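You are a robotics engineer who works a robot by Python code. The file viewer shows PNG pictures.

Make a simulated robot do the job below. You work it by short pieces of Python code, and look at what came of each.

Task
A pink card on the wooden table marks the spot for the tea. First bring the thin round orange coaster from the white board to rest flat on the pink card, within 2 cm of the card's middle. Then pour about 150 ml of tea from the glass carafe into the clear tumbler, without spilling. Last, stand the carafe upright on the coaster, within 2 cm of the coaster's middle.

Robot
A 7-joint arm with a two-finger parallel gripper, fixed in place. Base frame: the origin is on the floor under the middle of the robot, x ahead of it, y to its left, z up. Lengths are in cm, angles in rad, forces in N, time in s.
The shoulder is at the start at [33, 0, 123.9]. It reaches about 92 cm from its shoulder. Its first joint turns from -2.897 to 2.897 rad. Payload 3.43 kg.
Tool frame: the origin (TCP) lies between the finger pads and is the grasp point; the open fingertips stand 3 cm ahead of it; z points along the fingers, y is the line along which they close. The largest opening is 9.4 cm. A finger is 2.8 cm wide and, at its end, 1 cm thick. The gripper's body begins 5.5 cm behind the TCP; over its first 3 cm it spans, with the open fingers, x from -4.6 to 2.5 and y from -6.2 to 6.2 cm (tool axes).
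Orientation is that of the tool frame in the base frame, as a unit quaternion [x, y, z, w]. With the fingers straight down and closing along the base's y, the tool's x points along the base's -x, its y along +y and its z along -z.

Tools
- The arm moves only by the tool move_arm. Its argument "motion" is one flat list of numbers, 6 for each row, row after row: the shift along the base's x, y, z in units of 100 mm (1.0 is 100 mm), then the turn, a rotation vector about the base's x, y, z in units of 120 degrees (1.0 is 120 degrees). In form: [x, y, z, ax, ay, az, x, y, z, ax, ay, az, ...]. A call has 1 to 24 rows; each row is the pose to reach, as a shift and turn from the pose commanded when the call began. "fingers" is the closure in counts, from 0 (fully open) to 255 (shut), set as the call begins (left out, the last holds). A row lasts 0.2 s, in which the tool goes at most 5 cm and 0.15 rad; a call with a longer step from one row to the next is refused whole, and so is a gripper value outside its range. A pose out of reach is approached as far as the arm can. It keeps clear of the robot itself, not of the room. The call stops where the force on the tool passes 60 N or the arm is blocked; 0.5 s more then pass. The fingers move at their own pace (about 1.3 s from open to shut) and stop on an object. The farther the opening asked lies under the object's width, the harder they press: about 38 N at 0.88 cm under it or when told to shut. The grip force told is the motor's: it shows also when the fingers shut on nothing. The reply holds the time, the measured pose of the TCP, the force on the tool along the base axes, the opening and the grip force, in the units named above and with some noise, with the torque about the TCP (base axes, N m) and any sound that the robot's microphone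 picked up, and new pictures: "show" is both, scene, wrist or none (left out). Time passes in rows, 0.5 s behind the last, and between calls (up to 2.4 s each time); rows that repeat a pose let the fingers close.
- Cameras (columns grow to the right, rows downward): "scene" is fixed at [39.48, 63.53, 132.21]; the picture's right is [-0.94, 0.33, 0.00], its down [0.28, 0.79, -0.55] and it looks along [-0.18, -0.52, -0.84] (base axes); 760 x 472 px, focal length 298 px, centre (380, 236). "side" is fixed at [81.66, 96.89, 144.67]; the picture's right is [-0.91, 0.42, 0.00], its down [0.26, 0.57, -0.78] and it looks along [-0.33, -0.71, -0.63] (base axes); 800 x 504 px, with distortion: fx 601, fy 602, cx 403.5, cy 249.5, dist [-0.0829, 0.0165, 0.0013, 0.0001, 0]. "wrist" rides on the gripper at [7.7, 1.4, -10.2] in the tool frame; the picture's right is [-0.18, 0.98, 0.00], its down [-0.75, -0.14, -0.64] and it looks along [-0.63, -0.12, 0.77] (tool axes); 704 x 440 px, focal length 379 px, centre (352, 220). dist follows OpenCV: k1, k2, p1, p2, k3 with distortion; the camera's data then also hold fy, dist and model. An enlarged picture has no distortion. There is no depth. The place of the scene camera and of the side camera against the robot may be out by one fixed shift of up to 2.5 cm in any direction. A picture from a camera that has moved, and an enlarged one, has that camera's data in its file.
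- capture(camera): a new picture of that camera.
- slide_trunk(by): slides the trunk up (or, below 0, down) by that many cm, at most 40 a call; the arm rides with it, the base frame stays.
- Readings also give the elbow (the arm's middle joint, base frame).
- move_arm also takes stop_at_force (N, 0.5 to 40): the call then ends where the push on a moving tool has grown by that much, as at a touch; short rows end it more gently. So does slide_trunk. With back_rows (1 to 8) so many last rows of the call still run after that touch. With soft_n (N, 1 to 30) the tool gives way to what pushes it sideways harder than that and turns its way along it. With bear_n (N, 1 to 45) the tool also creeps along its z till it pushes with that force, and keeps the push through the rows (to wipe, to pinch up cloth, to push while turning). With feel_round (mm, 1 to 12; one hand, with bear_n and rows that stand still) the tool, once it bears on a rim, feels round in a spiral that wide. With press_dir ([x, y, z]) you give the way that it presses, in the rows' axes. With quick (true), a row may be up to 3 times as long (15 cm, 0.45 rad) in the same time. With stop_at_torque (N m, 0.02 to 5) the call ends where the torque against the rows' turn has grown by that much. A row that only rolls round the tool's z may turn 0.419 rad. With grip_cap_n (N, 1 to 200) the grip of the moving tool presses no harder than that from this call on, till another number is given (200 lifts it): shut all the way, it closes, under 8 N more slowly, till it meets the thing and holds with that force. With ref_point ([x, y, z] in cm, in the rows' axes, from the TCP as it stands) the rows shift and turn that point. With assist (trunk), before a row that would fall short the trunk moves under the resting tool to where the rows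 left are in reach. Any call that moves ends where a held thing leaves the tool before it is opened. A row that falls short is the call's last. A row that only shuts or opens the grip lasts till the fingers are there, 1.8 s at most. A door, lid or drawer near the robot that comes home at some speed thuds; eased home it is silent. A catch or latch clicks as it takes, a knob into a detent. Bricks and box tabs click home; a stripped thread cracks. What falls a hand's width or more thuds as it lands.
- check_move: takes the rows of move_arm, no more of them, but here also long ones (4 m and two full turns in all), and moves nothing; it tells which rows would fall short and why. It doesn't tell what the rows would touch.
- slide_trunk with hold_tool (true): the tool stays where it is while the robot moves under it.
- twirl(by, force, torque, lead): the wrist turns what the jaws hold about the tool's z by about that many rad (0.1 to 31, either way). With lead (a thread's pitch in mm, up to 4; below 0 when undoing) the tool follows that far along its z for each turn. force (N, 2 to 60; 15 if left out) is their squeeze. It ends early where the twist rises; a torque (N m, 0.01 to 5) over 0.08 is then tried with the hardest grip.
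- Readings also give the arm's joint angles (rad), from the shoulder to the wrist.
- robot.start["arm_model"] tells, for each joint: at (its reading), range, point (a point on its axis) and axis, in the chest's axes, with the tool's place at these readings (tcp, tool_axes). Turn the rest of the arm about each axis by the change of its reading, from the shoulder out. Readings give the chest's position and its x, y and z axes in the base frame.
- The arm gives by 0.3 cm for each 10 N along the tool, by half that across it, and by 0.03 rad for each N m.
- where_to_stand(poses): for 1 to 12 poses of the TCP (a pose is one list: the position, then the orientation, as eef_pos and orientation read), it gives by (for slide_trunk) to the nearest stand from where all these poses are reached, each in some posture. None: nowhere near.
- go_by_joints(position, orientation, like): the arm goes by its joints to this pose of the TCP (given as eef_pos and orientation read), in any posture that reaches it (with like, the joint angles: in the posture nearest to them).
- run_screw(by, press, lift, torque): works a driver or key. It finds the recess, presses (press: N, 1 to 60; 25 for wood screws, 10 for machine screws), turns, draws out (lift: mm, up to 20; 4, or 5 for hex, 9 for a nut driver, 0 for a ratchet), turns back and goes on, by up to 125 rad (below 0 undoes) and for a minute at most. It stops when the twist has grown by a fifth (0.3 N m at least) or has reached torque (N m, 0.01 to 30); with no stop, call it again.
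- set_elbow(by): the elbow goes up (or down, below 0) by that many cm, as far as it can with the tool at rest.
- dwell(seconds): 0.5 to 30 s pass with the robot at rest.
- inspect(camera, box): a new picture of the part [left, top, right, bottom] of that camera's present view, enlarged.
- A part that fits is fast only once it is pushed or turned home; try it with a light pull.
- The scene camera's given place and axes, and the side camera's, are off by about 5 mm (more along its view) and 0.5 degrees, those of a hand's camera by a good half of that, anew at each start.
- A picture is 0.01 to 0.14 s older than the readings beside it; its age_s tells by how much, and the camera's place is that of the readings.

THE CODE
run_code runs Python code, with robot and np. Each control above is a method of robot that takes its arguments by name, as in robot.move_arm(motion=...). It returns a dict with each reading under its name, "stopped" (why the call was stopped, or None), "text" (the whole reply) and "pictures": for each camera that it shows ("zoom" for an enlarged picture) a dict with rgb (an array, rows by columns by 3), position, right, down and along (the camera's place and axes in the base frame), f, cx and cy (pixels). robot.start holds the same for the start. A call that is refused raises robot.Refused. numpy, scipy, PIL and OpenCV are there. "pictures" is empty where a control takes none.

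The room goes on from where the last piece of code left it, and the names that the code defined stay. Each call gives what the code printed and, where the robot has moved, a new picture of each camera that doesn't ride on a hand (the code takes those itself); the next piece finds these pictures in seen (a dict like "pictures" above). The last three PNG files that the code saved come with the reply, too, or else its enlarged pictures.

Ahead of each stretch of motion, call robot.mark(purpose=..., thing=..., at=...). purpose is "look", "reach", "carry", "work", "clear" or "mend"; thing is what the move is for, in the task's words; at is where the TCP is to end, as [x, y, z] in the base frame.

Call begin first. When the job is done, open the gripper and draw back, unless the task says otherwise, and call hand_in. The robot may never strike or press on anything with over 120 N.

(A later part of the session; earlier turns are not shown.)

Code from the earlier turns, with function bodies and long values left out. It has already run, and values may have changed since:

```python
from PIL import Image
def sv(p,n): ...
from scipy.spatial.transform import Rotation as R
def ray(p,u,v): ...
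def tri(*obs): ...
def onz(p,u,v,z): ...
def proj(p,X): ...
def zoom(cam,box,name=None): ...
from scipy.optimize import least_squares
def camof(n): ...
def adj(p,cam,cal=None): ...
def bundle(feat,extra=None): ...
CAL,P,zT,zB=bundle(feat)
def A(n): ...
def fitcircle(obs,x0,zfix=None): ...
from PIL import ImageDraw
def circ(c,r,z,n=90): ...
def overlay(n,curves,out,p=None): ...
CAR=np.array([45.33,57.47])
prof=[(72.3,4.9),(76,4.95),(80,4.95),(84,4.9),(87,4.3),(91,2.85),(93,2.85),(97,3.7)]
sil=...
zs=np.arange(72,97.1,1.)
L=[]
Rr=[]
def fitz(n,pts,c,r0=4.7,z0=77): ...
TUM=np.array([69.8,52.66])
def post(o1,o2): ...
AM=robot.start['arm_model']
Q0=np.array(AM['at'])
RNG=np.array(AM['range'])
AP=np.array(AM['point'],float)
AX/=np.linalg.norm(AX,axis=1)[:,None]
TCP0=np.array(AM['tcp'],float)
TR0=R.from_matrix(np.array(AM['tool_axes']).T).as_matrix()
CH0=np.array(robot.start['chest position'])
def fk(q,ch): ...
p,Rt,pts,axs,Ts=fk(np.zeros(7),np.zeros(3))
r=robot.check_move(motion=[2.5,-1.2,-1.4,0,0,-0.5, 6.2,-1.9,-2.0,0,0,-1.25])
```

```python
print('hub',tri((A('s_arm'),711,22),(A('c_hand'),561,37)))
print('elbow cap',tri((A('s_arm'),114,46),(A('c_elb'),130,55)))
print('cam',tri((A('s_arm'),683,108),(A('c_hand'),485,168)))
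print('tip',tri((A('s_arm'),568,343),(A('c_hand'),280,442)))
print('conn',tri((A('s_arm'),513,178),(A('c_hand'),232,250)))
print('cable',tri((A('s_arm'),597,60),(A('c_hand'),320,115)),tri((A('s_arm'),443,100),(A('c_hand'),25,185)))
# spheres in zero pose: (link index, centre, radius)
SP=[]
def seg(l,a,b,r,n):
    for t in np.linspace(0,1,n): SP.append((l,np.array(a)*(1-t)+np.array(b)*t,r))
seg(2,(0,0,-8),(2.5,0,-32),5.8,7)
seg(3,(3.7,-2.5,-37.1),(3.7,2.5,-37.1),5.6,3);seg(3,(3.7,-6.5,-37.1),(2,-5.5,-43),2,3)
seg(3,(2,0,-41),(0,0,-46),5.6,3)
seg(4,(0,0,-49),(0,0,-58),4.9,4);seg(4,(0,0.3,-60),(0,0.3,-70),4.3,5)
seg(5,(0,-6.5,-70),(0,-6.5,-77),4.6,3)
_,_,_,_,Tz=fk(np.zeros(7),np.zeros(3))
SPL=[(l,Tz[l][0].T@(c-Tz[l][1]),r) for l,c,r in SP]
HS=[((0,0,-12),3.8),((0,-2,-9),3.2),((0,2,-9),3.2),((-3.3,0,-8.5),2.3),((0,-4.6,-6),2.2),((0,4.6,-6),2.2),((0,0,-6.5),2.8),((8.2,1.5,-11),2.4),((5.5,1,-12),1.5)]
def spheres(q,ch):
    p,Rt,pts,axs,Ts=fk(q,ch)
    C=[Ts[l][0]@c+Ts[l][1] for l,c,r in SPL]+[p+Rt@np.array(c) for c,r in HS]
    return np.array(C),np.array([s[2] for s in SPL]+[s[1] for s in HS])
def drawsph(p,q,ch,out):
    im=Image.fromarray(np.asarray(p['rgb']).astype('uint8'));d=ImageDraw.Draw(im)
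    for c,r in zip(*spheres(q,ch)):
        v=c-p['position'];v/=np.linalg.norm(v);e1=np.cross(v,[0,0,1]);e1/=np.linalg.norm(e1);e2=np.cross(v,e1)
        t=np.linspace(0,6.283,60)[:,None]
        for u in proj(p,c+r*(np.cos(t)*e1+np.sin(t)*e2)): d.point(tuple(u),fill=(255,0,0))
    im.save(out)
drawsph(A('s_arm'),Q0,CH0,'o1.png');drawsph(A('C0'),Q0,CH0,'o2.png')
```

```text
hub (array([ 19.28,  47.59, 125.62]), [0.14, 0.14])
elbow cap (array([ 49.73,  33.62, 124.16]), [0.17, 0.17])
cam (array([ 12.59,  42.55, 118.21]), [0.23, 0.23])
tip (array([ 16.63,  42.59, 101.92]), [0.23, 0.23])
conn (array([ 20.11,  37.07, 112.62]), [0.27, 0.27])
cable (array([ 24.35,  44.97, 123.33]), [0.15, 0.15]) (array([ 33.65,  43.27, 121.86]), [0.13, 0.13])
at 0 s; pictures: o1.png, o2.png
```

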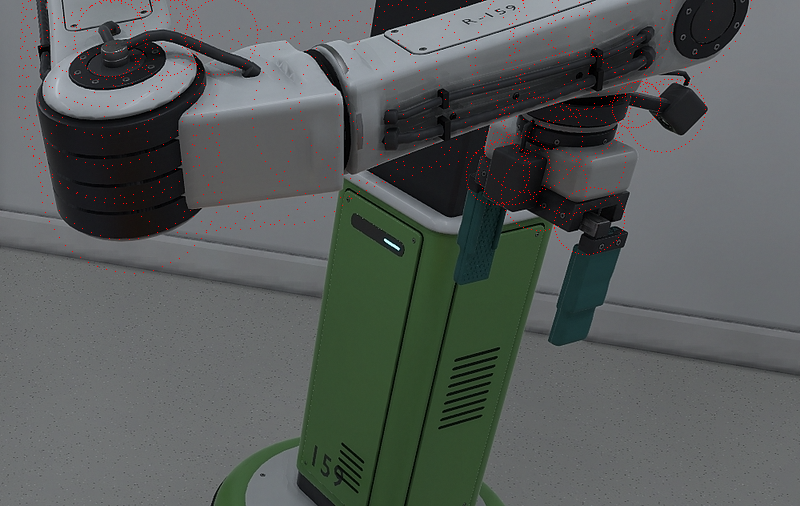

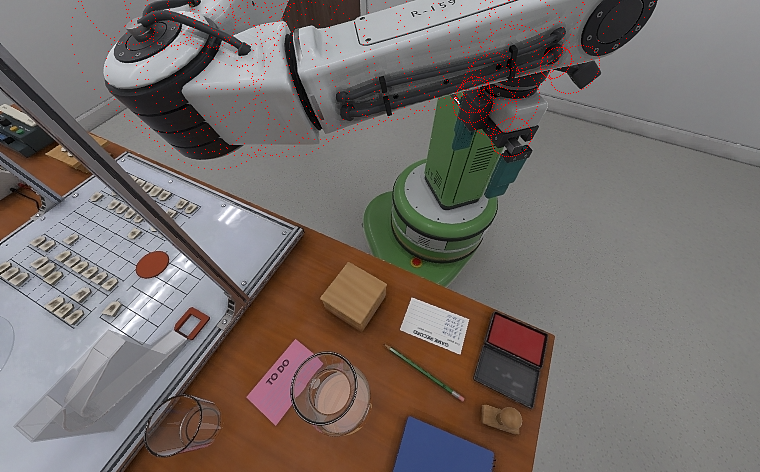

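```python
p,Rt,pts,axs,Ts=fk(Q0,CH0)
for n,u,v in [('s_arm',711,22),('c_hand',561,37)]:
    o,d=ray(A(n),u,v);t=np.linalg.lstsq(np.c_[axs[5],-d],o-pts[5],rcond=None);print(t[0],np.sqrt(t[1]))
def Rdown(phi):
    a=np.radians(phi);x=np.array([np.cos(a),np.sin(a),0]);z=np.array([0,0,-1.]);return np.c_[x,np.cross(z,x),z]
def Rside(psi,roll=0,pitch=0):
    a=np.radians(psi);b=np.radians(pitch);z=np.array([np.cos(a)*np.cos(b),np.sin(a)*np.cos(b),-np.sin(b)]);x=np.array([0,0,1.]);x=x-z*(x@z);x/=np.linalg.norm(x)
    return R.from_rotvec(z*np.radians(roll)).as_matrix()@np.c_[x,np.cross(z,x),z]
def jac(q,ch):
    p,Rt,pts,axs,_=fk(q,ch);return p,Rt,np.r_[np.cross(axs,p-pts).T/100,axs.T]
def ik(pos,Rm,q,ch,fix=None,it=60):
    q=np.array(q,float)
    for _ in range(it):
        p,Rt,J=jac(q,ch);e=np.r_[(pos-p)/100,R.from_matrix(Rm@Rt.T).as_rotvec()]
        if np.linalg.norm(e)<1e-5: return q
        if fix is not None: J=J.copy();J[:,fix]=0
        dq=J.T@np.linalg.solve(J@J.T+1e-5*np.eye(6),e);q+=dq*min(1,.4/np.abs(dq).max())
    return None
POST=np.array([60.5,32.3])
carz=np.array([72,83.5,85,87,89,90.5,92,94,97.1]);carr=np.array([4.97,4.95,4.6,3.98,3.27,2.87,2.8,3.1,3.72])
cz=np.linspace(72,97.1,40);cr=np.interp(cz,carz,carr)
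def boxd(C,c,ang,h):
    a=np.radians(ang);D=C-c;l=np.c_[D[:,0]*np.cos(a)+D[:,1]*np.sin(a),-D[:,0]*np.sin(a)+D[:,1]*np.cos(a),D[:,2]]
    return np.linalg.norm(np.maximum(np.abs(l)-h,0),axis=1)
def clear(q,ch,car=CAR):
    C,r=spheres(q,ch);o={}
    o['post']=(np.linalg.norm(C[:,:2]-POST,axis=1)-r-1.5).min()
    if car is not None:
        rr=np.linalg.norm(C[:,:2]-car,axis=1)
        o['car']=(np.hypot(np.maximum(rr[:,None]-cr,0),C[:,2:3]-cz).min(1)-r).min()
    o['box']=(boxd(C,np.array([38.05,39.7,75]),39,np.array([4.9,4.9,3.1]))-r).min()
    o['ghost']=(boxd(C,np.array([80,44,81]),45,np.array([10,3,6.6]))-r).min()
    o['tab']=(C[:,2]-r-74.7).min()
    return {k:round(float(v),1) for k,v in o.items()}
def inlim(q,m=0): return bool(((q>RNG[:,0]+m)&(q<RNG[:,1]-m)).all())
CARD=np.mean([P[k] for k in('cA','cB','cC','cD')],0)[:2];COA=np.array([78.59,17.64])
def scan(pos,Rm,seed,ch,j3s,car=CAR):
    q=np.array(seed,float)
    for j in j3s:
        q[2]=j;s=ik(np.array(pos,float),Rm,q,ch,fix=2)
        if s is None: print(j,'none');continue
        q=s;print(s.round(2),inlim(s),'elb',fk(s,ch)[2][3].round(0),clear(s,ch,car))
for dz in (0,9):
    ch=CH0+[0,0,dz];print('=== trunk',dz)
    print('card left');scan([*CARD,75.1],Rdown(-38),[-1.2,.7,.5,1,2.6,1.5,-1.5],ch,[.2,.4,.6,.9,1.2,1.5])
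    print('card right');scan([*CARD,75.1],Rdown(-38),[-1,.7,-.5,1,-2.6,1.5,1.5],ch,[-.2,-.4,-.6])
    print('coaster left');scan([*COA,77.7],Rdown(20),[-.4,.7,.5,1,2.6,1.5,0],ch,[.2,.4,.6,.9,1.2,1.5])
    print('transit left');scan([49,21,84],Rdown(-20),[-1.2,0,.5,2,2.6,1.7,-1],ch,[.2,.4,.6,.9,1.2,1.5])
```

```text
[-10.4289268   84.28353445] [0.19042596]
[-10.78249528  29.2234413 ] [0.29714198]
=== trunk 0
card left
[-1.17  0.5   0.2   1.27  3.05  1.76 -4.64] False elb [42. 19. 93.] {'post': 1.8, 'car': 1.5, 'box': 8.4, 'ghost': 9.1, 'tab': 4.1}
[-1.3   0.5   0.4   1.29  2.95  1.76 -4.71] False elb [40. 20. 93.] {'post': 2.7, 'car': 1.5, 'box': 8.4, 'ghost': 9.1, 'tab': 4.1}
[-1.43  0.52  0.6   1.32  2.85  1.75 -4.78] False elb [38. 20. 93.] {'post': 3.6, 'car': 1.5, 'box': 8.4, 'ghost': 9.1, 'tab': 4.1}
[-1.6   0.58  0.9   1.35  2.7   1.72 -4.9 ] False elb [35. 22. 94.] {'post': 4.5, 'car': 1.5, 'box': 8.4, 'ghost': 9.1, 'tab': 4.1}
[-1.75  0.68  1.2   1.39  2.51  1.65 -5.03] False elb [32. 25. 96.] {'post': 5.4, 'car': 1.5, 'box': 8.4, 'ghost': 9.1, 'tab': 4.1}
[-1.85  0.85  1.5   1.42  2.3   1.53 -5.18] False elb [ 29.  28. 100.] {'post': 5.9, 'car': 1.5, 'box': 8.4, 'ghost': 9.1, 'tab': 4.1}
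card right
[-0.92  0.52 -0.2   1.23 -3.04  1.74  1.78] False elb [46. 18. 94.] {'post': 0.2, 'car': 1.5, 'box': 8.4, 'ghost': 9.1, 'tab': 4.1}
[-0.81  0.56 -0.4   1.2  -2.93  1.72  1.85] False elb [48. 17. 94.] {'post': -0.9, 'car': 1.5, 'box': 8.4, 'ghost': 9.1, 'tab': 4.1}
[-0.71  0.61 -0.6   1.18 -2.81  1.69  1.93] True elb [50. 17. 95.] {'post': -2.0, 'car': 1.5, 'box': 8.4, 'ghost': 9.1, 'tab': 4.1}
coaster left
[-0.39  0.34  0.2   1.59  3.07  1.93 -0.17] False elb [48.  5. 90.] {'post': 15.8, 'car': 39.7, 'box': 24.1, 'ghost': 10.8, 'tab': 6.7}
[-0.55  0.35  0.4   1.61  3.    1.93 -0.23] False elb [47.  7. 90.] {'post': 15.8, 'car': 38.1, 'box': 22.7, 'ghost': 10.8, 'tab': 6.7}
[-0.7   0.37  0.6   1.62  2.93  1.92 -0.3 ] False elb [47.  9. 90.] {'post': 15.6, 'car': 36.5, 'box': 21.2, 'ghost': 10.8, 'tab': 6.7}
[-0.91  0.42  0.9   1.65  2.8   1.9  -0.4 ] True elb [46. 12. 91.] {'post': 13.4, 'car': 33.7, 'box': 19.1, 'ghost': 10.8, 'tab': 6.7}
[-1.1   0.52  1.2   1.68  2.64  1.85 -0.54] True elb [45. 16. 92.] {'post': 10.4, 'car': 30.2, 'box': 17.2, 'ghost': 10.8, 'tab': 6.7}
[-1.23  0.71  1.5   1.72  2.43  1.73 -0.73] True elb [45. 22. 96.] {'post': 6.4, 'car': 24.7, 'box': 16.3, 'ghost': 10.8, 'tab': 6.7}
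transit left
[-0.9  -0.16  0.2   2.41  3.18  2.25  1.08] False elb [32. -2. 87.] {'post': 8.4, 'car': 26.2, 'box': 16.3, 'ghost': 22.4, 'tab': 6.3}
[-1.12 -0.16  0.4   2.4   3.22  2.25  1.12] False elb [33. -3. 87.] {'post': 8.4, 'car': 26.2, 'box': 16.3, 'ghost': 22.4, 'tab': 6.3}
[-1.34 -0.17  0.6   2.39  3.26  2.25  1.18] False elb [34. -4. 87.] {'post': 8.4, 'car': 26.2, 'box': 16.3, 'ghost': 22.4, 'tab': 6.3}
[-1.69 -0.21  0.9   2.37  3.35  2.23  1.28] False elb [37. -5. 87.] {'post': 8.4, 'car': 26.2, 'box': 16.3, 'ghost': 22.4, 'tab': 6.4}
[-2.09 -0.32  1.2   2.34  3.51  2.19  1.48] False elb [41. -7. 88.] {'post': 8.4, 'car': 26.2, 'box': 16.3, 'ghost': 22.4, 'tab': 7.2}
1.5 none
=== trunk 9
card left
[-1.15  0.52  0.2   0.96  3.04  1.47 -4.63] False elb [ 43.  19. 103.] {'post': 1.7, 'car': 1.5, 'box': 8.4, 'ghost': 9.1, 'tab': 4.1}
[-1.26  0.52  0.4   0.99  2.95  1.47 -4.69] False elb [ 41.  20. 102.] {'post': 2.4, 'car': 1.5, 'box': 8.4, 'ghost': 9.1, 'tab': 4.1}
[-1.37  0.53  0.6   1.01  2.85  1.47 -4.75] False elb [ 40.  21. 103.] {'post': 3.2, 'car': 1.5, 'box': 8.4, 'ghost': 9.1, 'tab': 4.1}
[-1.52  0.58  0.9   1.05  2.7   1.45 -4.85] False elb [ 37.  22. 103.] {'post': 4.2, 'car': 1.5, 'box': 8.4, 'ghost': 9.1, 'tab': 4.1}
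[-1.65  0.66  1.2   1.09  2.53  1.4  -4.96] False elb [ 35.  24. 104.] {'post': 5.0, 'car': 1.5, 'box': 8.4, 'ghost': 9.1, 'tab': 4.1}
[-1.73  0.78  1.5   1.12  2.33  1.31 -5.09] False elb [ 33.  26. 107.] {'post': 5.7, 'car': 1.5, 'box': 8.4, 'ghost': 9.1, 'tab': 4.1}
card right
[-0.94  0.55 -0.2   0.91 -3.04  1.45  1.77] False elb [ 46.  19. 103.] {'post': 0.4, 'car': 1.5, 'box': 8.4, 'ghost': 9.1, 'tab': 4.1}
[-0.85  0.58 -0.4   0.89 -2.92  1.43  1.83] False elb [ 47.  18. 104.] {'post': -0.5, 'car': 1.5, 'box': 8.4, 'ghost': 9.1, 'tab': 4.1}
[-0.78  0.62 -0.6   0.86 -2.8   1.4   1.89] True elb [ 49.  18. 105.] {'post': -1.5, 'car': 1.5, 'box': 8.4, 'ghost': 9.1, 'tab': 4.1}
coaster left
[-0.38  0.32  0.2   1.36  3.08  1.67 -0.16] False elb [47.  5. 99.] {'post': 15.8, 'car': 40.4, 'box': 28.7, 'ghost': 10.8, 'tab': 6.7}
[-0.53  0.32  0.4   1.37  3.02  1.67 -0.21] False elb [47.  6. 99.] {'post': 15.8, 'car': 39.5, 'box': 27.6, 'ghost': 10.8, 'tab': 6.7}
[-0.68  0.33  0.6   1.38  2.95  1.66 -0.26] False elb [46.  8. 99.] {'post': 15.8, 'car': 38.0, 'box': 26.6, 'ghost': 10.8, 'tab': 6.7}
[-0.88  0.38  0.9   1.41  2.85  1.65 -0.35] True elb [45. 10. 99.] {'post': 14.6, 'car': 35.6, 'box': 25.2, 'ghost': 10.8, 'tab': 6.7}
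[-1.06  0.46  1.2   1.44  2.71  1.61 -0.47] True elb [ 45.  14. 100.] {'post': 12.2, 'car': 32.4, 'box': 24.2, 'ghost': 10.8, 'tab': 6.7}
[-1.18  0.61  1.5   1.47  2.53  1.53 -0.63] True elb [ 45.  18. 103.] {'post': 8.7, 'car': 28.6, 'box': 23.6, 'ghost': 10.8, 'tab': 6.7}
transit left
[-0.93 -0.27  0.2   2.2   3.2   1.94  1.11] False elb [30. -6. 96.] {'post': 8.4, 'car': 26.2, 'box': 16.3, 'ghost': 22.4, 'tab': 13.0}
[-1.18 -0.27  0.4   2.19  3.25  1.93  1.18] False elb [32. -7. 96.] {'post': 8.4, 'car': 26.2, 'box': 16.3, 'ghost': 22.4, 'tab': 13.0}
[-1.44 -0.3   0.6   2.18  3.32  1.93  1.27] False elb [34. -8. 97.] {'post': 8.4, 'car': 26.2, 'box': 16.3, 'ghost': 22.4, 'tab': 13.0}
[-1.88 -0.38  0.9   2.15  3.46  1.89  1.46] False elb [ 39. -10.  98.] {'post': 8.4, 'car': 26.2, 'box': 16.3, 'ghost': 22.4, 'tab': 13.0}
1.2 none
1.5 none
at 0 s; pictures: none, as the robot has not moved
```

```python
def scan5(pos,Rm,seed,ch,j5s,car=CAR,k=4):
    q=np.array(seed,float)
    for j in j5s:
        q[k]=j;s=ik(np.array(pos,float),Rm,q,ch,fix=k)
        if s is None: print(j,'none');continue
        q=s;print(s.round(2),inlim(s),'elb',fk(s,ch)[2][3].round(0),clear(s,ch,car))
for dz in (0,6,11):
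    ch=CH0+[0,0,dz];print('=== trunk',dz)
    print('coaster');scan5([*COA,77.7],Rdown(20),[-1.1,.5,1.2,1.5,2.6,1.6,-.5],ch,[2.8,2.5,2.2,1.9,1.6])
    print('transit');scan5([50,21,84],Rdown(-20),[-1.9,.5,1.8,2.1,2.6,1.7,1],ch,[2.8,2.5,2.2,1.9,1.6])
    print('transit2');scan5([45.5,33,84],Rdown(-35),[-2.2,.5,1.8,1.9,2.6,1.7,1],ch,[2.8,2.5,2.2,1.9,1.6])
    print('card');scan5([*CARD,75.1],Rdown(-38),[-1.6,.6,1,1.2,2.6,1.5,1.4],ch,[2.8,2.5,2.2,1.9,1.6])
```

```text
=== trunk 0
coaster
[-0.91  0.42  0.9   1.65  2.8   1.9  -0.4 ] True elb [46. 12. 91.] {'post': 13.4, 'car': 33.7, 'box': 19.1, 'ghost': 10.8, 'tab': 6.7}
[-1.2   0.64  1.41  1.7   2.5   1.78 -0.67] True elb [45. 20. 94.] {'post': 7.8, 'car': 26.6, 'box': 16.7, 'ghost': 10.8, 'tab': 6.7}
[-1.26  0.97  1.77  1.75  2.2   1.51 -0.92] True elb [ 46.  27. 102.] {'post': 1.9, 'car': 20.6, 'box': 18.7, 'ghost': 10.8, 'tab': 6.7}
[-1.11  1.4   2.15  1.78  1.9   1.06 -1.16] True elb [ 52.  31. 115.] {'post': -2.9, 'car': 22.6, 'box': 30.2, 'ghost': 10.8, 'tab': 6.7}
[-0.76  1.75  2.65  1.79  1.6   0.49 -1.29] False elb [ 61.  24. 127.] {'post': -0.6, 'car': 36.2, 'box': 34.5, 'ghost': 10.8, 'tab': 6.7}
transit
[-2.77  0.37  2.29  2.46  2.8   2.18  0.59] False elb [24.  7. 89.] {'post': 7.6, 'car': 26.3, 'box': 16.8, 'ghost': 21.6, 'tab': 7.5}
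[-2.43  0.74  2.18  2.51  2.5   1.95  0.18] True elb [17. 18. 95.] {'post': 7.6, 'car': 26.3, 'box': 16.8, 'ghost': 21.6, 'tab': 13.0}
2.2 none
1.9 none
1.6 none
transit2
[-2.47  0.28  1.6   2.23  2.8   2.19  1.28] False elb [28.  9. 88.] {'post': 5.9, 'car': 14.9, 'box': 10.3, 'ghost': 20.7, 'tab': 7.2}
[-2.51  0.58  1.8   2.28  2.5   2.03  0.95] False elb [19. 14. 92.] {'post': 6.6, 'car': 14.9, 'box': 10.3, 'ghost': 20.7, 'tab': 10.8}
[-2.37  1.1   2.01  2.32  2.2   1.6   0.57] True elb [ 12.  25. 106.] {'post': 6.6, 'car': 14.9, 'box': 10.3, 'ghost': 20.7, 'tab': 13.0}
1.9 none
1.6 none
card
[-1.49  0.53  0.7   1.33  2.8   1.74  1.46] True elb [37. 21. 93.] {'post': 4.0, 'car': 1.5, 'box': 8.4, 'ghost': 9.1, 'tab': 4.1}
[-1.76  0.69  1.22  1.39  2.5   1.65  1.24] True elb [32. 25. 96.] {'post': 5.4, 'car': 1.5, 'box': 8.4, 'ghost': 9.1, 'tab': 4.1}
[-1.87  0.93  1.62  1.44  2.2   1.45  1.04] True elb [ 28.  29. 102.] {'post': 6.1, 'car': 1.5, 'box': 8.4, 'ghost': 9.1, 'tab': 4.1}
[-1.82  1.23  1.98  1.47  1.9   1.15  0.87] True elb [ 28.  34. 110.] {'post': 6.1, 'car': 1.5, 'box': 8.4, 'ghost': 9.1, 'tab': 4.1}
[-1.66  1.49  2.33  1.48  1.6   0.81  0.8 ] True elb [ 33.  37. 118.] {'post': 6.2, 'car': 1.5, 'box': 8.4, 'ghost': 9.1, 'tab': 4.1}
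=== trunk 6
coaster
[-0.96  0.41  0.99  1.5   2.8   1.72 -0.4 ] True elb [45. 12. 97.] {'post': 13.7, 'car': 34.1, 'box': 22.5, 'ghost': 10.8, 'tab': 6.7}
[-1.21  0.64  1.52  1.56  2.5   1.6  -0.66] True elb [ 45.  20. 100.] {'post': 7.9, 'car': 27.0, 'box': 21.0, 'ghost': 10.8, 'tab': 6.7}
[-1.21  0.97  1.89  1.61  2.2   1.33 -0.92] True elb [ 47.  27. 108.] {'post': 1.9, 'car': 23.6, 'box': 24.4, 'ghost': 10.8, 'tab': 6.7}
[-1.02  1.36  2.29  1.64  1.9   0.89 -1.17] True elb [ 54.  29. 120.] {'post': -2.1, 'car': 27.2, 'box': 34.5, 'ghost': 10.8, 'tab': 6.7}
[-0.66  1.63  2.76  1.65  1.6   0.38 -1.32] False elb [ 63.  22. 129.] {'post': 1.8, 'car': 39.1, 'box': 34.5, 'ghost': 10.8, 'tab': 6.7}
transit
[-2.79  0.49  2.41  2.34  2.8   1.94  0.54] True elb [20.  7. 96.] {'post': 7.6, 'car': 26.3, 'box': 16.8, 'ghost': 21.6, 'tab': 13.0}
[-2.28  0.98  2.34  2.39  2.5   1.58  0.  ] True elb [ 16.  24. 107.] {'post': 7.6, 'car': 26.3, 'box': 16.8, 'ghost': 21.6, 'tab': 13.0}
2.2 none
1.9 none
1.6 none
transit2
[-2.69  0.33  1.88  2.11  2.8   1.99  1.26] True elb [25.  8. 94.] {'post': 6.1, 'car': 14.9, 'box': 10.3, 'ghost': 20.7, 'tab': 13.0}
[-2.54  0.7   1.99  2.17  2.5   1.78  0.89] True elb [ 16.  16. 101.] {'post': 6.6, 'car': 14.9, 'box': 10.3, 'ghost': 20.7, 'tab': 13.0}
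2.2 none
1.9 none
1.6 none
card
[-1.46  0.53  0.72  1.14  2.8   1.56  1.48] True elb [38. 21. 99.] {'post': 3.8, 'car': 1.5, 'box': 8.4, 'ghost': 9.1, 'tab': 4.1}
[-1.72  0.68  1.26  1.21  2.5   1.48  1.27] True elb [ 33.  24. 102.] {'post': 5.3, 'car': 1.5, 'box': 8.4, 'ghost': 9.1, 'tab': 4.1}
[-1.8   0.9   1.68  1.26  2.2   1.3   1.08] True elb [ 30.  29. 107.] {'post': 6.0, 'car': 1.5, 'box': 8.4, 'ghost': 9.1, 'tab': 4.1}
[-1.75  1.15  2.04  1.29  1.9   1.04  0.93] True elb [ 31.  33. 113.] {'post': 6.1, 'car': 1.5, 'box': 8.4, 'ghost': 9.1, 'tab': 4.1}
[-1.6   1.36  2.36  1.31  1.6   0.76  0.86] True elb [ 35.  36. 120.] {'post': 6.2, 'car': 1.5, 'box': 8.4, 'ghost': 9.1, 'tab': 4.1}
=== trunk 11
coaster
[-0.94  0.4   1.02  1.35  2.8   1.57 -0.39] True elb [ 45.  11. 102.] {'post': 13.9, 'car': 34.8, 'box': 26.4, 'ghost': 10.8, 'tab': 6.7}
[-1.17  0.64  1.56  1.41  2.5   1.45 -0.65] True elb [ 45.  19. 105.] {'post': 8.2, 'car': 28.8, 'box': 25.3, 'ghost': 10.8, 'tab': 6.7}
[-1.15  0.95  1.95  1.46  2.2   1.2  -0.9 ] True elb [ 48.  25. 112.] {'post': 2.4, 'car': 26.6, 'box': 28.8, 'ghost': 10.8, 'tab': 6.7}
[-0.96  1.28  2.35  1.49  1.9   0.81 -1.14] True elb [ 55.  27. 122.] {'post': -0.7, 'car': 30.2, 'box': 34.5, 'ghost': 10.8, 'tab': 6.7}
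[-0.65  1.5   2.77  1.51  1.6   0.38 -1.27] False elb [ 63.  21. 129.] {'post': 2.4, 'car': 39.5, 'box': 34.5, 'ghost': 10.8, 'tab': 6.7}
transit
[-2.75  0.55  2.46  2.21  2.8   1.76  0.49] True elb [ 18.   9. 102.] {'post': 7.6, 'car': 26.3, 'box': 16.8, 'ghost': 21.6, 'tab': 13.0}
2.5 none
2.2 none
1.9 none
1.6 none
transit2
[-2.75  0.37  2.01  2.    2.8   1.82  1.24] True elb [ 23.   8. 100.] {'post': 6.2, 'car': 14.9, 'box': 10.3, 'ghost': 20.7, 'tab': 13.0}
[-2.5   0.77  2.11  2.05  2.5   1.59  0.84] True elb [ 15.  17. 107.] {'post': 6.6, 'car': 14.9, 'box': 10.3, 'ghost': 20.7, 'tab': 13.0}
2.2 none
1.9 none
1.6 none
card
[-1.38  0.56  0.67  0.93  2.8   1.39  1.51] True elb [ 40.  21. 105.] {'post': 3.4, 'car': 1.5, 'box': 8.4, 'ghost': 9.1, 'tab': 4.1}
[-1.61  0.67  1.22  1.    2.5   1.32  1.33] True elb [ 36.  24. 107.] {'post': 5.0, 'car': 1.5, 'box': 8.4, 'ghost': 9.1, 'tab': 4.1}
[-1.71  0.85  1.66  1.06  2.2   1.18  1.15] True elb [ 33.  28. 110.] {'post': 5.8, 'car': 1.5, 'box': 8.4, 'ghost': 9.1, 'tab': 4.1}
[-1.67  1.05  2.02  1.09  1.9   0.97  1.02] True elb [ 33.  32. 115.] {'post': 6.1, 'car': 1.5, 'box': 8.4, 'ghost': 9.1, 'tab': 4.1}
[-1.56  1.22  2.33  1.11  1.6   0.75  0.96] True elb [ 36.  34. 120.] {'post': 6.1, 'car': 1.5, 'box': 8.4, 'ghost': 9.1, 'tab': 4.1}
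at 0 s; pictures: none, as the robot has not moved
```

```python
for dz in (0,6):
    ch=CH0+[0,0,dz];print('=== trunk',dz)
    for psi in (35,50):
        d=np.array([np.cos(np.radians(psi)),np.sin(np.radians(psi))]);u=np.array([d[1],-d[0]])
        print('psi',psi,'pregrasp');scan([*(CAR-9*d),91.55],Rside(psi),[-2,.2,.3,2,1.6,.9,-1.5],ch,[-.3,.3,.9,1.5])
        print('grasp');scan([*CAR,91.55],Rside(psi),[-1.8,.3,.3,1.7,1.6,.9,-1.5],ch,[-.3,.3,.9,1.5],None)
        print('pour');scan([*(TUM-7*u),87.],Rside(psi,90),[-1.3,.3,.3,1.5,1.6,.6,0],ch,[-.3,.3,.9,1.5],None)
        print('set');scan([*CARD,91.9],Rside(psi),[-1.3,.3,.3,1.7,1.6,.6,-1.5],ch,[-.3,.3,.9,1.5],None)
```

```text
=== trunk 0
psi 35 pregrasp
[-1.56  0.13 -0.3   1.87  1.74  1.29  1.14] True elb [32.  8. 88.] {'post': 24.2, 'car': 9.6, 'box': 9.3, 'ghost': 33.7, 'tab': 7.2}
[-2.11  0.12  0.3   1.87  1.69  1.22  1.13] True elb [30.  7. 88.] {'post': 24.2, 'car': 9.6, 'box': 9.3, 'ghost': 33.7, 'tab': 7.2}
[-2.63  0.18  0.9   1.87  1.63  1.11  1.12] True elb [27.  7. 88.] {'post': 24.2, 'car': 9.6, 'box': 9.3, 'ghost': 33.7, 'tab': 7.2}
[-2.98  0.47  1.5   1.87  1.39  0.77  1.14] False elb [17.  6. 91.] {'post': 24.2, 'car': 9.6, 'box': 9.3, 'ghost': 33.7, 'tab': 9.6}
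grasp
[-1.39  0.23 -0.3   1.73  1.83  1.14  1.15] True elb [34. 12. 89.] {'post': 21.3, 'box': 9.5, 'ghost': 28.0, 'tab': 8.2}
[-1.89  0.23  0.3   1.74  1.75  1.01  1.12] True elb [30. 11. 89.] {'post': 21.3, 'box': 9.5, 'ghost': 28.0, 'tab': 8.1}
[-2.36  0.31  0.9   1.74  1.65  0.85  1.09] True elb [26. 11. 89.] {'post': 21.3, 'box': 9.5, 'ghost': 28.0, 'tab': 8.4}
[-2.64  0.66  1.5   1.73  1.27  0.44  1.17] True elb [15. 14. 95.] {'post': 21.3, 'box': 9.5, 'ghost': 28.0, 'tab': 11.3}
pour
[-0.99  0.33 -0.3   1.46  1.92  0.71  2.82] True elb [41. 13. 90.] {'post': 7.2, 'box': 7.3, 'ghost': 8.9, 'tab': 5.5}
[-1.43  0.32  0.3   1.47  1.83  0.55  2.74] True elb [36. 15. 90.] {'post': 8.5, 'box': 7.3, 'ghost': 8.9, 'tab': 5.5}
[-1.83  0.41  0.9   1.47  1.71  0.35  2.65] True elb [32. 17. 91.] {'post': 9.0, 'box': 7.3, 'ghost': 8.9, 'tab': 5.5}
1.5 none
set
[-1.08  0.03 -0.3   1.98  1.98  0.87  0.99] True elb [34.  4. 87.] {'post': 9.5, 'box': 9.2, 'ghost': 17.0, 'tab': 6.6}
[-1.67  0.02  0.3   1.98  1.98  0.85  0.98] True elb [34.  5. 87.] {'post': 9.5, 'box': 9.2, 'ghost': 17.0, 'tab': 6.6}
[-2.26  0.04  0.9   1.98  1.97  0.83  0.97] True elb [33.  5. 87.] {'post': 9.5, 'box': 9.2, 'ghost': 17.0, 'tab': 6.6}
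[-2.77  0.13  1.5   1.98  1.96  0.72  0.91] True elb [30.  5. 87.] {'post': 9.5, 'box': 9.2, 'ghost': 17.0, 'tab': 6.5}
psi 50 pregrasp
[-1.38 -0.06 -0.3   2.06  1.94  0.88  1.  ] True elb [32.  1. 87.] {'post': 20.1, 'car': 9.6, 'box': 7.9, 'ghost': 29.9, 'tab': 6.3}
[-2.01 -0.06  0.3   2.06  1.94  0.93  1.02] True elb [34.  2. 87.] {'post': 20.1, 'car': 9.6, 'box': 7.9, 'ghost': 29.9, 'tab': 6.3}
[-2.66 -0.09  0.9   2.06  1.96  0.99  1.05] True elb [35.  2. 87.] {'post': 20.1, 'car': 9.6, 'box': 7.9, 'ghost': 29.9, 'tab': 6.3}
1.5 none
grasp
[-1.25  0.12 -0.3   1.86  2.05  0.78  0.98] True elb [35.  8. 88.] {'post': 19.6, 'box': 8.8, 'ghost': 26.1, 'tab': 7.1}
[-1.8   0.11  0.3   1.86  2.04  0.72  0.94] True elb [32.  8. 87.] {'post': 19.8, 'box': 8.8, 'ghost': 26.1, 'tab': 7.1}
[-2.33  0.15  0.9   1.86  2.03  0.63  0.88] True elb [30.  8. 88.] {'post': 19.8, 'box': 8.8, 'ghost': 26.1, 'tab': 7.0}
[-2.71  0.36  1.5   1.86  2.09  0.37  0.65] True elb [23.  9. 89.] {'post': 19.1, 'box': 8.8, 'ghost': 26.1, 'tab': 8.1}
pour
[-0.82  0.22 -0.3   1.58  2.32  0.33  2.43] True elb [40.  9. 88.] {'post': 2.2, 'box': 6.6, 'ghost': 6.0, 'tab': 5.5}
[-1.29  0.21  0.3   1.55  2.51  0.21  2.13] True elb [37. 10. 88.] {'post': 1.3, 'box': 6.6, 'ghost': 6.0, 'tab': 5.5}
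0.9 none
1.5 none
set
[-0.87 -0.06 -0.3   2.02  2.45  0.48  0.62] True elb [33.  2. 87.] {'post': 8.2, 'box': 9.2, 'ghost': 15.1, 'tab': 6.3}
[-1.51 -0.06  0.3   2.02  2.41  0.52  0.68] True elb [34.  1. 87.] {'post': 8.2, 'box': 9.2, 'ghost': 15.1, 'tab': 6.3}
[-2.15 -0.08  0.9   2.03  2.38  0.57  0.75] True elb [36.  1. 87.] {'post': 8.2, 'box': 9.2, 'ghost': 15.1, 'tab': 6.3}
1.5 none
=== trunk 6
psi 35 pregrasp
[-1.57  0.12 -0.3   1.7   1.68  1.28  1.32] True elb [32.  8. 94.] {'post': 24.2, 'car': 9.6, 'box': 9.3, 'ghost': 33.7, 'tab': 11.3}
[-2.11  0.12  0.3   1.7   1.63  1.21  1.31] True elb [30.  7. 94.] {'post': 24.2, 'car': 9.6, 'box': 9.3, 'ghost': 33.7, 'tab': 11.3}
[-2.63  0.17  0.9   1.7   1.55  1.11  1.31] True elb [27.  7. 94.] {'post': 24.2, 'car': 9.6, 'box': 9.3, 'ghost': 33.7, 'tab': 11.3}
[-2.95  0.45  1.5   1.69  1.25  0.79  1.38] False elb [18.  7. 97.] {'post': 24.2, 'car': 9.6, 'box': 9.3, 'ghost': 33.7, 'tab': 11.3}
grasp
[-1.41  0.23 -0.3   1.56  1.74  1.12  1.34] True elb [34. 12. 95.] {'post': 21.3, 'box': 9.5, 'ghost': 28.0, 'tab': 11.3}
[-1.9   0.23  0.3   1.57  1.64  1.    1.32] True elb [30. 11. 95.] {'post': 21.3, 'box': 9.5, 'ghost': 28.0, 'tab': 11.3}
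[-2.35  0.31  0.9   1.57  1.5   0.83  1.32] True elb [26. 12. 95.] {'post': 21.3, 'box': 9.5, 'ghost': 28.0, 'tab': 11.3}
[-2.58  0.66  1.5   1.52  0.92  0.49  1.56] True elb [ 16.  15. 101.] {'post': 21.3, 'box': 9.5, 'ghost': 28.0, 'tab': 11.2}
pour
[-1.04  0.36 -0.3   1.25  1.7   0.71  3.11] False elb [41. 15. 97.] {'post': 8.2, 'box': 7.3, 'ghost': 8.9, 'tab': 5.5}
[-1.44  0.36  0.3   1.25  1.5   0.55  3.1 ] False elb [36. 16. 96.] {'post': 9.2, 'box': 7.3, 'ghost': 8.9, 'tab': 5.5}
[-1.81  0.48  0.9   1.22  1.11  0.37  3.24] False elb [31. 19. 98.] {'post': 9.2, 'box': 7.3, 'ghost': 8.9, 'tab': 5.5}
[-1.88  0.82  1.5   0.92 -0.32  0.45  4.18] False elb [ 28.  27. 105.] {'post': 9.2, 'box': 7.3, 'ghost': 8.9, 'tab': 5.5}
set
[-1.11  0.01 -0.3   1.82  1.83  0.83  1.21] True elb [34.  4. 93.] {'post': 9.5, 'box': 9.2, 'ghost': 17.0, 'tab': 11.4}
[-1.7   0.01  0.3   1.82  1.82  0.82  1.2 ] True elb [34.  4. 93.] {'post': 9.5, 'box': 9.2, 'ghost': 17.0, 'tab': 11.3}
[-2.29  0.02  0.9   1.82  1.82  0.81  1.2 ] True elb [33.  4. 93.] {'post': 9.5, 'box': 9.2, 'ghost': 17.0, 'tab': 11.3}
[-2.82  0.09  1.5   1.82  1.78  0.73  1.17] True elb [31.  5. 93.] {'post': 9.5, 'box': 9.2, 'ghost': 17.0, 'tab': 11.4}
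psi 50 pregrasp
[-1.4  -0.07 -0.3   1.9   1.79  0.85  1.22] True elb [32.  1. 93.] {'post': 20.1, 'car': 9.6, 'box': 7.9, 'ghost': 29.9, 'tab': 11.1}
[-2.04 -0.07  0.3   1.9   1.81  0.9   1.23] True elb [34.  1. 93.] {'post': 20.1, 'car': 9.6, 'box': 7.9, 'ghost': 29.9, 'tab': 11.1}
[-2.7  -0.11  0.9   1.9   1.84  0.98  1.26] True elb [36.  2. 93.] {'post': 20.1, 'car': 9.6, 'box': 7.9, 'ghost': 29.9, 'tab': 11.2}
1.5 none
grasp
[-1.28  0.11 -0.3   1.71  1.87  0.75  1.21] True elb [34.  7. 93.] {'post': 19.8, 'box': 8.8, 'ghost': 26.1, 'tab': 11.3}
[-1.82  0.1   0.3   1.71  1.84  0.68  1.19] True elb [32.  7. 93.] {'post': 19.8, 'box': 8.8, 'ghost': 26.1, 'tab': 11.3}
[-2.35  0.15  0.9   1.71  1.81  0.59  1.15] True elb [30.  7. 94.] {'post': 19.8, 'box': 8.8, 'ghost': 26.1, 'tab': 11.2}
[-2.71  0.36  1.5   1.72  1.71  0.32  1.05] True elb [23.  9. 95.] {'post': 19.8, 'box': 8.8, 'ghost': 26.1, 'tab': 11.3}
pour
[-0.89  0.23 -0.3   1.42  1.86  0.32  2.91] True elb [40. 10. 95.] {'post': 4.7, 'box': 6.6, 'ghost': 6.0, 'tab': 5.5}
[-1.35  0.22  0.3   1.42  1.86  0.19  2.78] True elb [37. 11. 95.] {'post': 4.4, 'box': 6.6, 'ghost': 6.0, 'tab': 5.5}
0.9 none
[-2.04  0.58  1.5   1.42  1.29 -0.28  2.83] True elb [27. 20. 99.] {'post': 5.1, 'box': 6.6, 'ghost': 6.0, 'tab': 5.5}
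set
[-0.9  -0.08 -0.3   1.89  2.17  0.4   0.91] True elb [33.  1. 93.] {'post': 8.2, 'box': 9.2, 'ghost': 15.1, 'tab': 10.9}
[-1.55 -0.07  0.3   1.89  2.14  0.46  0.97] True elb [34.  1. 93.] {'post': 8.2, 'box': 9.2, 'ghost': 15.1, 'tab': 11.0}
[-2.22 -0.11  0.9   1.89  2.11  0.53  1.05] True elb [36.  0. 93.] {'post': 8.2, 'box': 9.2, 'ghost': 15.1, 'tab': 11.2}
1.5 none
at 0 s; pictures: none, as the robot has not moved
```

```python
ch=CH0.copy()
for z in (83,85):
    print(z);scan5([*COA,z],Rdown(20),[-1.1,.5,1.2,1.5,2.6,1.6,-.5],ch,[2.7,2.6,2.5,2.4,2.3])
def tiltR(Rm,dirdeg,ang):
    a=np.radians(dirdeg);ax=np.cross([0,0,-1.],[np.cos(a),np.sin(a),0]);return R.from_rotvec(ax*np.radians(ang)).as_matrix()@Rm
print('tilted');scan5([*(COA+[-1,0]),85],tiltR(Rdown(20),0,12),[-1.1,.5,1.2,1.5,2.6,1.6,-.5],ch,[2.7,2.6,2.5,2.4,2.3])
FT=[((0,s*5.2,z),1.6) for s in(-1,1) for z in(-3,0,2)]
def allsph(q,ch):
    C,r=spheres(q,ch);p,Rt,pts,_,_=fk(q,ch)
    return np.r_[C,[p+Rt@np.array(c) for c,_ in FT]],np.r_[r,[s[1] for s in FT]],p,Rt,pts
nU=7;nL=len(SPL)
def clv(q,ch,car=CAR):
    C,r,p,Rt,pts=allsph(q,ch)
    post=(np.linalg.norm(C[:,:2]-POST,axis=1)-r-1.5).min()
    rr=np.linalg.norm(C[:,:2]-car,axis=1) if car is not None else np.full(len(C),99.)
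    c=(np.hypot(np.maximum(rr[:,None]-cr,0),C[:,2:3]-cz).min(1)-r).min()
    b=(boxd(C,np.array([38.05,39.7,75]),39,np.array([4.9,4.9,3.1]))-r).min()
    g=(boxd(C,np.array([80,44,81]),45,np.array([10,3,6.6]))-r).min()
    t=(C[:,2]-r-74.7).min()
    col=(np.linalg.norm(C[:,:2],axis=1)-r-12).min()
    D=C[nL-3:];rd=r[nL-3:]
    sh=(np.linalg.norm(np.c_[D[:,:2]-ch[:2],np.minimum(D[:,2]-ch[2],0)],axis=1)-rd-9).min()
    ua=(np.linalg.norm(D[:,None]-C[None,:nU],axis=2)-rd[:,None]-r[None,:nU]).min()
    return np.array([post,c,b,g,t,col,min(sh,ua)]),p,Rt
def seginfo(qa,qb,ch,n=13):
    o=[clv(qa+(qb-qa)*t,ch) for t in np.linspace(0,1,n)]
    c=np.array([x[0] for x in o]);p=np.array([x[1] for x in o])
    v=p[-1]-p[0];t=np.clip((p-p[0])@v/(v@v),0,1);dev=np.linalg.norm(p-p[0]-t[:,None]*v,axis=1)
    dev2=np.linalg.norm(p-p[0]-np.linspace(0,1,n)[:,None]*v,axis=1)
    sink=min(p[0,2],p[-1,2])-p[:,2]
    return c,p,dev,sink,dev2
```

```text
83
[-0.96  0.49  0.96  1.77  2.7   2.02 -0.49] False elb [47. 14. 92.] {'post': 11.4, 'car': 31.8, 'box': 18.5, 'ghost': 10.9, 'tab': 10.9}
[-1.07  0.55  1.12  1.79  2.6   1.99 -0.58] True elb [46. 17. 93.] {'post': 9.6, 'car': 29.5, 'box': 17.6, 'ghost': 10.9, 'tab': 11.7}
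[-1.15  0.63  1.27  1.8   2.5   1.94 -0.66] True elb [46. 19. 95.] {'post': 7.8, 'car': 27.0, 'box': 17.3, 'ghost': 10.9, 'tab': 12.0}
[-1.21  0.71  1.39  1.82  2.4   1.87 -0.75] True elb [45. 22. 96.] {'post': 5.9, 'car': 24.5, 'box': 16.9, 'ghost': 10.9, 'tab': 12.0}
[-1.25  0.82  1.51  1.83  2.3   1.79 -0.83] True elb [45. 24. 99.] {'post': 4.0, 'car': 22.2, 'box': 17.0, 'ghost': 10.9, 'tab': 12.0}
85
[-0.92  0.5   0.9   1.8   2.7   2.08 -0.49] False elb [47. 14. 92.] {'post': 11.4, 'car': 32.0, 'box': 19.0, 'ghost': 11.2, 'tab': 11.2}
[-1.03  0.55  1.06  1.82  2.6   2.04 -0.57] False elb [47. 16. 93.] {'post': 9.6, 'car': 29.7, 'box': 18.1, 'ghost': 11.2, 'tab': 11.9}
[-1.12  0.62  1.2   1.83  2.5   2.   -0.66] True elb [46. 19. 95.] {'post': 7.8, 'car': 27.2, 'box': 17.6, 'ghost': 11.2, 'tab': 12.9}
[-1.18  0.71  1.33  1.85  2.4   1.94 -0.74] True elb [46. 21. 96.] {'post': 6.0, 'car': 24.7, 'box': 17.3, 'ghost': 11.2, 'tab': 14.0}
[-1.23  0.8   1.45  1.86  2.3   1.86 -0.82] True elb [46. 24. 99.] {'post': 4.1, 'car': 22.5, 'box': 17.2, 'ghost': 11.2, 'tab': 14.0}
tilted
[-1.22  0.45  1.18  1.97  2.7   1.89 -0.51] True elb [42. 15. 91.] {'post': 12.2, 'car': 30.8, 'box': 15.9, 'ghost': 11.0, 'tab': 9.8}
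[-1.32  0.55  1.36  1.99  2.6   1.84 -0.62] True elb [42. 18. 93.] {'post': 10.3, 'car': 27.9, 'box': 14.9, 'ghost': 11.0, 'tab': 11.1}
[-1.39  0.67  1.5   2.01  2.5   1.76 -0.74] True elb [41. 22. 95.] {'post': 8.3, 'car': 24.4, 'box': 14.6, 'ghost': 11.0, 'tab': 13.1}
[-1.42  0.81  1.63  2.02  2.4   1.65 -0.85] True elb [41. 26. 98.] {'post': 6.4, 'car': 21.1, 'box': 14.9, 'ghost': 11.0, 'tab': 13.6}
[-1.42  0.98  1.76  2.04  2.3   1.51 -0.98] True elb [ 41.  30. 103.] {'post': 4.3, 'car': 18.8, 'box': 17.7, 'ghost': 11.0, 'tab': 13.6}
at 0 s; pictures: none, as the robot has not moved
```

```python
import time
QS=np.array(robot.start['joint angles']);PG=np.array([74,17,87.]);RG=tiltR(Rdown(20),0,12)
need=np.array([5,6,5,6,6,5,3.])
def res(x,ch=CH0):
    qM,qG=x[:7],x[7:];r=[]
    for a,b in((QS,qM),(qM,qG)):
        c,p,dev,sink,dev2=seginfo(a,b,ch,9)
        r+=[np.maximum(need-c,0).ravel()*3,np.maximum(dev-14,0)*3,np.maximum(sink-3,0)*3,np.linalg.norm(np.diff(p,axis=0),axis=1)*.25,(b-a)*.8]
    p,Rt,*_=fk(qG,ch)
    r+=[(p-PG)*.6,R.from_matrix(Rt@RG.T).as_rotvec()*12]
    for q in(qM,qG): r+=[np.maximum(RNG[:,0]+.15-q,0)*100,np.maximum(q-RNG[:,1]+.15,0)*100]
    return np.concatenate(r)
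qG0=np.array([-1.4,.55,1.4,2.05,2.6,1.84,-.6])
best=[];t0=time.time()
for qM0 in ([-1.7,.3,0,1.7,.5,.1,-.4],[-1.9,-.2,.6,1.9,1.,.1,-.4],[-1.4,.6,-.7,1.7,-.5,0,-.3],[-2.2,0,1.2,2.1,2,.5,-.4]):
    s=least_squares(res,np.r_[qM0,qG0],max_nfev=25);best.append((s.cost,s.x));print(round(s.cost,1),s.x.round(2),time.time()-t0)
x=min(best,key=lambda b:b[0])[1];qM,qG=x[:7],x[7:]
np.set_printoptions(suppress=True,linewidth=170)
for a,b in((QS,qM),(qM,qG)):
    c,p,dev,sink,dev2=seginfo(a,b,CH0);print(np.c_[p,dev,dev2,sink,c].round(1))
print(fk(qM,CH0)[1].round(2),fk(qG,CH0)[1].round(2))
```

```text
32.4 [-1.08 -0.59 -0.32  2.3   0.05  1.86  0.74 -1.53  0.54  1.51  2.19  2.56
  1.86 -0.66] 6.47807240486145
39.0 [-1.07 -0.57 -0.3   2.24 -0.2   1.86  2.22 -1.22  0.22  0.95  2.15  2.71
  1.86 -0.27] 12.634647846221924
748.4 [-1.32  0.83 -0.66  1.51  0.1   1.76 -0.06 -0.92  0.08  0.55  2.09  2.71
  0.93  0.23] 17.147390127182007
41.0 [-1.2  -0.94  0.2   2.36  0.33  1.86 -0.24 -1.53  0.61  1.48  2.2   2.38
  1.87 -0.7 ] 22.529752492904663
[[ 16.4  36.3 104.6   0.    0.    0.    4.3  22.2  27.   31.3  26.3  19.9  20.9]
 [ 13.9  31.2 105.5   5.1   5.2  -0.9   4.5  19.1  27.5  28.2  26.   15.4  19.7]
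 [ 12.6  26.8 107.6   9.1   9.2  -3.    5.4  17.3  22.6  26.6  25.   10.9  18.3]
 [ 12.5  23.4 110.3  11.9  12.   -5.7   7.   17.1  18.4  25.3  20.3   8.3  17. ]
 [ 13.7  20.9 113.   13.6  13.7  -8.5   9.6  18.6  15.3  25.6  16.1   7.7  15.5]
 [ 15.9  19.2 115.4  14.2  14.3 -10.8  13.1  21.2  14.2  27.8  12.6   9.   12.5]
 [ 18.9  18.  117.   13.8  14.  -12.4  17.5  22.6  13.4  31.5   9.8   9.7   9.4]
 [ 22.5  17.1 117.6  12.7  12.8 -13.1  21.6  22.8  13.7  35.8   7.9  10.7   6.8]
 [ 26.4  16.1 117.2  10.8  11.  -12.7  20.5  21.4  16.1  37.9   6.8  12.5   5. ]
 [ 30.2  14.6 116.    8.4   8.7 -11.4  19.   21.8  17.3  35.    6.3  11.1   4.3]
 [ 33.8  12.6 114.    5.7   6.   -9.4  18.5  24.4  17.1  33.6   6.6   8.9   4.4]
 [ 37.    9.7 111.7   2.8   3.   -7.1  19.5  28.8  15.7  33.9   7.6   7.9   3.2]
 [ 39.7   6.1 109.4   0.    0.   -4.8  22.1  33.6  17.   36.1   8.6   8.2   3.1]]
[[ 39.7   6.1 109.4   0.    0.  -22.1  22.1  33.6  17.   36.1   8.6   8.2   3.1]
 [ 45.6   5.6 108.1   2.8   3.4 -20.8  17.4  31.8  16.7  31.4   7.7   9.1   5.9]
 [ 51.1   4.7 106.9   5.7   6.6 -19.7  13.3  29.9  17.4  27.2   7.2  10.2   9.4]
 [ 56.1   3.7 105.6   8.5   9.5 -18.3   9.8  28.9  19.7  23.7   7.   11.6  13.3]
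 [ 60.6   2.7 104.   10.8  11.9 -16.7   7.1  28.9  21.8  20.9   6.5  13.2  16.7]
 [ 64.5   2.  102.   12.5  13.6 -14.8   5.5  30.   22.8  18.9   6.3  14.9  19.2]
 [ 67.7   1.8  99.6  13.3  14.5 -12.4   5.   31.3  22.5  17.8   6.4  15.3  21.3]
 [ 70.2   2.3  97.   13.2  14.5  -9.8   5.4  32.4  21.6  17.6   6.7  15.4  22. ]
 [ 72.1   3.6  94.3  12.2  13.5  -7.    6.3  33.8  19.6  18.1   7.1  15.6  22.5]
 [ 73.4   5.8  91.7  10.2  11.4  -4.4   7.4  34.8  17.3  18.9   7.7  15.7  23. ]
 [ 74.    8.9  89.5   7.4   8.4  -2.3   8.6  32.6  15.5  17.5   8.4  15.8  23.4]
 [ 74.1  12.5  88.    3.9   4.6  -0.7   9.9  30.2  14.3  15.1   8.1  15.8  23.3]
 [ 73.7  16.4  87.3   0.    0.    0.   11.   28.1  13.7  12.2   8.4  15.8  23. ]]
[[-0.43 -0.9   0.1 ]
 [ 0.77 -0.42 -0.48]
 [ 0.47 -0.12  0.87]] [[ 0.91  0.32  0.26]
 [ 0.34 -0.94 -0.03]
 [ 0.24  0.12 -0.96]]
at 0 s; pictures: none, as the robot has not moved
```

```python
def seginfo(qa,qb,ch,n=13):
    o=[clv(qa+(qb-qa)*t,ch) for t in np.linspace(0,1,n)]
    c=np.array([x[0] for x in o]);p=np.array([x[1] for x in o]);Rs=R.from_matrix(np.array([x[2] for x in o]))
    v=p[-1]-p[0];t=np.clip((p-p[0])@v/(v@v),0,1);dev=np.linalg.norm(p-p[0]-t[:,None]*v,axis=1)
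    return c,p,dev,min(p[0,2],p[-1,2])-p[:,2],(Rs[1:]*Rs[:-1].inv()).magnitude()
need=np.array([5,6,5,6,6,5,6.])
def res(x,ch=CH0):
    qM,qG=x[:7],x[7:];r=[]
    for a,b in((QS,qM),(qM,qG)):
        c,p,dev,sink,rot=seginfo(a,b,ch,8)
        r+=[np.maximum(need-c,0)[1:].ravel()*3,np.maximum(dev-15,0)*3,np.maximum(sink-3,0)*3,np.linalg.norm(np.diff(p,axis=0),axis=1)*.25,(b-a)*.6,rot*4]
    p,Rt,*_=fk(qG,ch)
    r+=[(p-PG)*.5,R.from_matrix(Rt@RG.T).as_rotvec()*8]
    for q in(qM,qG): r+=[np.maximum(RNG[:,0]+.15-q,0)*100,np.maximum(q-RNG[:,1]+.15,0)*100]
    return np.concatenate(r)
qGn=qG0+[np.pi,-1.1,-np.pi,0,0,0,0]
best=[];t0=time.time()
for qM0,g in (([-1.1,-.9,-.3,2.2,0,.3,0],qG0),([-1.3,-.9,.3,2.0,1.5,.5,-1.5],qG0),([-.3,-.6,-1.,2.1,0,.3,0],qGn),([0,-.7,-1.,2.1,2,.5,-1.5],qGn),([.2,.2,-1.4,2.1,-1.5,1.3,0],qGn),([.5,0,-1.,2.1,0,0,0],qGn),([-.3,-.5,-.3,2.1,-1.5,1.,0],qG0),([-.5,-.8,-.8,2.2,2.5,1.,-1],qGn)):
    s=least_squares(res,np.r_[qM0,g],max_nfev=25);best.append((s.cost,s.x));x=s.x
    i1=seginfo(QS,x[:7],CH0);i2=seginfo(x[:7],x[7:],CH0)
    print(round(s.cost,1),s.x.round(2),'len',sum(np.linalg.norm(np.diff(i[1],axis=0),axis=1).sum() for i in(i1,i2)).round(0),'rot',(i1[4].sum()+i2[4].sum()).round(1),round(time.time()-t0))
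x=min(best,key=lambda b:b[0])[1];qM,qG=x[:7],x[7:]
for a,b in((QS,qM),(qM,qG)):
    c,p,dev,sink,rot=seginfo(a,b,CH0);print(np.c_[p,dev,sink,c].round(1))
print(fk(qM,CH0)[1].round(2),fk(qG,CH0)[1].round(2))
```

```text
49.7 [-1.02 -0.52 -0.37  2.18 -0.21  1.76  0.02 -1.09  0.09  0.73  2.25  2.71  1.86 -0.2 ] len 100.0 rot 5.6 6
365.9 [-1.13 -1.01  0.49  2.16 -0.71  0.52  0.39 -1.13  0.14 -0.09  2.39  2.71  1.85  0.62] len 155.0 rot 8.9 11
49.0 [-1.01 -0.36 -0.8   2.19 -0.23  1.86  0.6   0.12 -0.08 -0.55  2.37  2.71  1.79 -0.12] len 90.0 rot 5.2 17
696.3 [ 0.11 -0.26 -1.59  2.08  0.9   0.3  -0.99  1.28 -0.55 -0.88  2.42  2.72  1.23 -1.03] len 140.0 rot 6.9 23
55.0 [-1.05 -0.09 -0.34  2.16 -0.67  1.86  0.18  1.42 -0.41 -1.56  2.37  2.5   1.86 -0.63] len 97.0 rot 5.6 29
49.5 [-1.11 -0.18 -0.32  2.17 -0.06  1.86 -0.43  1.05 -0.28 -1.28  2.42  2.67  1.77 -0.4 ] len 96.0 rot 5.4 37
51.5 [-1.06 -0.4  -0.25  2.17 -0.05  1.86 -0.35 -2.34  0.07  1.97  2.31  2.71  1.78 -0.21] len 101.0 rot 5.3 43
547.5 [-0.47  0.04 -2.03  1.91  1.75  1.29 -0.04  1.8  -0.88 -1.68  2.31  2.71  1.86 -0.42] len 159.0 rot 7.6 49
[[ 16.4  36.3 104.6   0.    0.    4.3  22.2  27.   31.3  26.3  19.9  20.9]
 [ 14.5  31.7 104.3   4.1   0.3   4.4  19.1  27.3  28.3  24.9  16.2  20. ]
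 [ 13.1  27.5 105.    7.2  -0.5   5.   17.2  23.6  26.5  24.8  11.8  18.9]
 [ 12.4  23.9 106.6   9.5  -2.    6.3  16.7  19.6  25.5  21.5   8.5  17.8]
 [ 12.4  21.  108.6  10.9  -4.    8.3  17.9  16.4  25.2  17.5   6.7  16.7]
 [ 13.   18.9 110.8  11.5  -6.2  11.1  20.4  14.6  26.4  14.1   6.2  15.6]
 [ 14.3  17.3 112.8  11.5  -8.2  14.7  23.   13.3  29.1  11.2   7.   13.2]
 [ 16.2  16.3 114.4  10.7  -9.9  18.8  25.1  13.   32.8   9.    6.4  10.8]
 [ 18.6  15.7 115.4   9.4 -10.9  23.3  25.   14.3  37.1   7.5   6.7   8.7]
 [ 21.2  15.3 115.8   7.7 -11.2  27.5  24.3  17.1  41.4   6.7   7.8   7.2]
 [ 24.   14.8 115.3   5.4 -10.8  27.3  24.7  19.5  42.4   6.3   9.4   6.2]
 [ 26.7  14.1 114.2   2.9  -9.6  27.4  26.3  19.1  41.8   6.5   8.1   5.9]
 [ 29.2  12.9 112.4   0.   -7.9  27.6  29.   17.4  42.1   7.4   5.5   5.9]]
[[ 29.2  12.9 112.4   0.  -24.9  27.6  29.   17.4  42.1   7.4   5.5   5.9]
 [ 35.6  14.  110.8   2.2 -23.3  22.   26.3  15.   38.4   7.2   5.9   5.4]
 [ 41.6  14.3 108.5   3.3 -21.   17.3  24.2  13.3  34.9   7.    5.6   7.4]
 [ 46.9  14.1 105.5   3.6 -18.1  13.9  22.6  12.4  30.4   6.8   5.6  11.1]
 [ 51.6  13.6 102.3   3.3 -14.8  11.6  21.5  12.4  26.8   6.7   6.   15.1]
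 [ 55.5  13.1  98.8   2.7 -11.3   8.4  21.1  13.2  23.9   6.6   6.7  18. ]
 [ 58.7  12.7  95.4   2.2  -8.    6.   21.1  14.5  21.7   6.5   7.6  20.2]
 [ 61.3  12.6  92.4   2.1  -4.9   5.4  21.8  16.3  20.    6.4   8.7  22. ]
 [ 63.5  12.7  89.8   2.3  -2.4   5.3  23.   18.5  18.6   6.3   9.9  22.5]
 [ 65.2  13.1  88.    2.4  -0.5   4.7  24.8  21.1  17.5   6.3  11.2  22.4]
 [ 66.7  13.8  86.9   2.1   0.6   4.7  27.2  22.2  16.6   6.3  12.6  21.9]
 [ 67.9  14.5  86.8   1.3   0.7   5.9  30.1  23.2  15.9   6.3  14.   21.2]
 [ 69.   15.1  87.5   0.    0.    8.1  33.3  24.5  14.8   6.3  14.7  20.2]]
[[-0.62 -0.78  0.1 ]
 [ 0.59 -0.55 -0.59]
 [ 0.51 -0.3   0.8 ]] [[ 0.8   0.22  0.55]
 [ 0.36 -0.92 -0.16]
 [ 0.47  0.33 -0.82]]
at 0 s; pictures: none, as the robot has not moved
```

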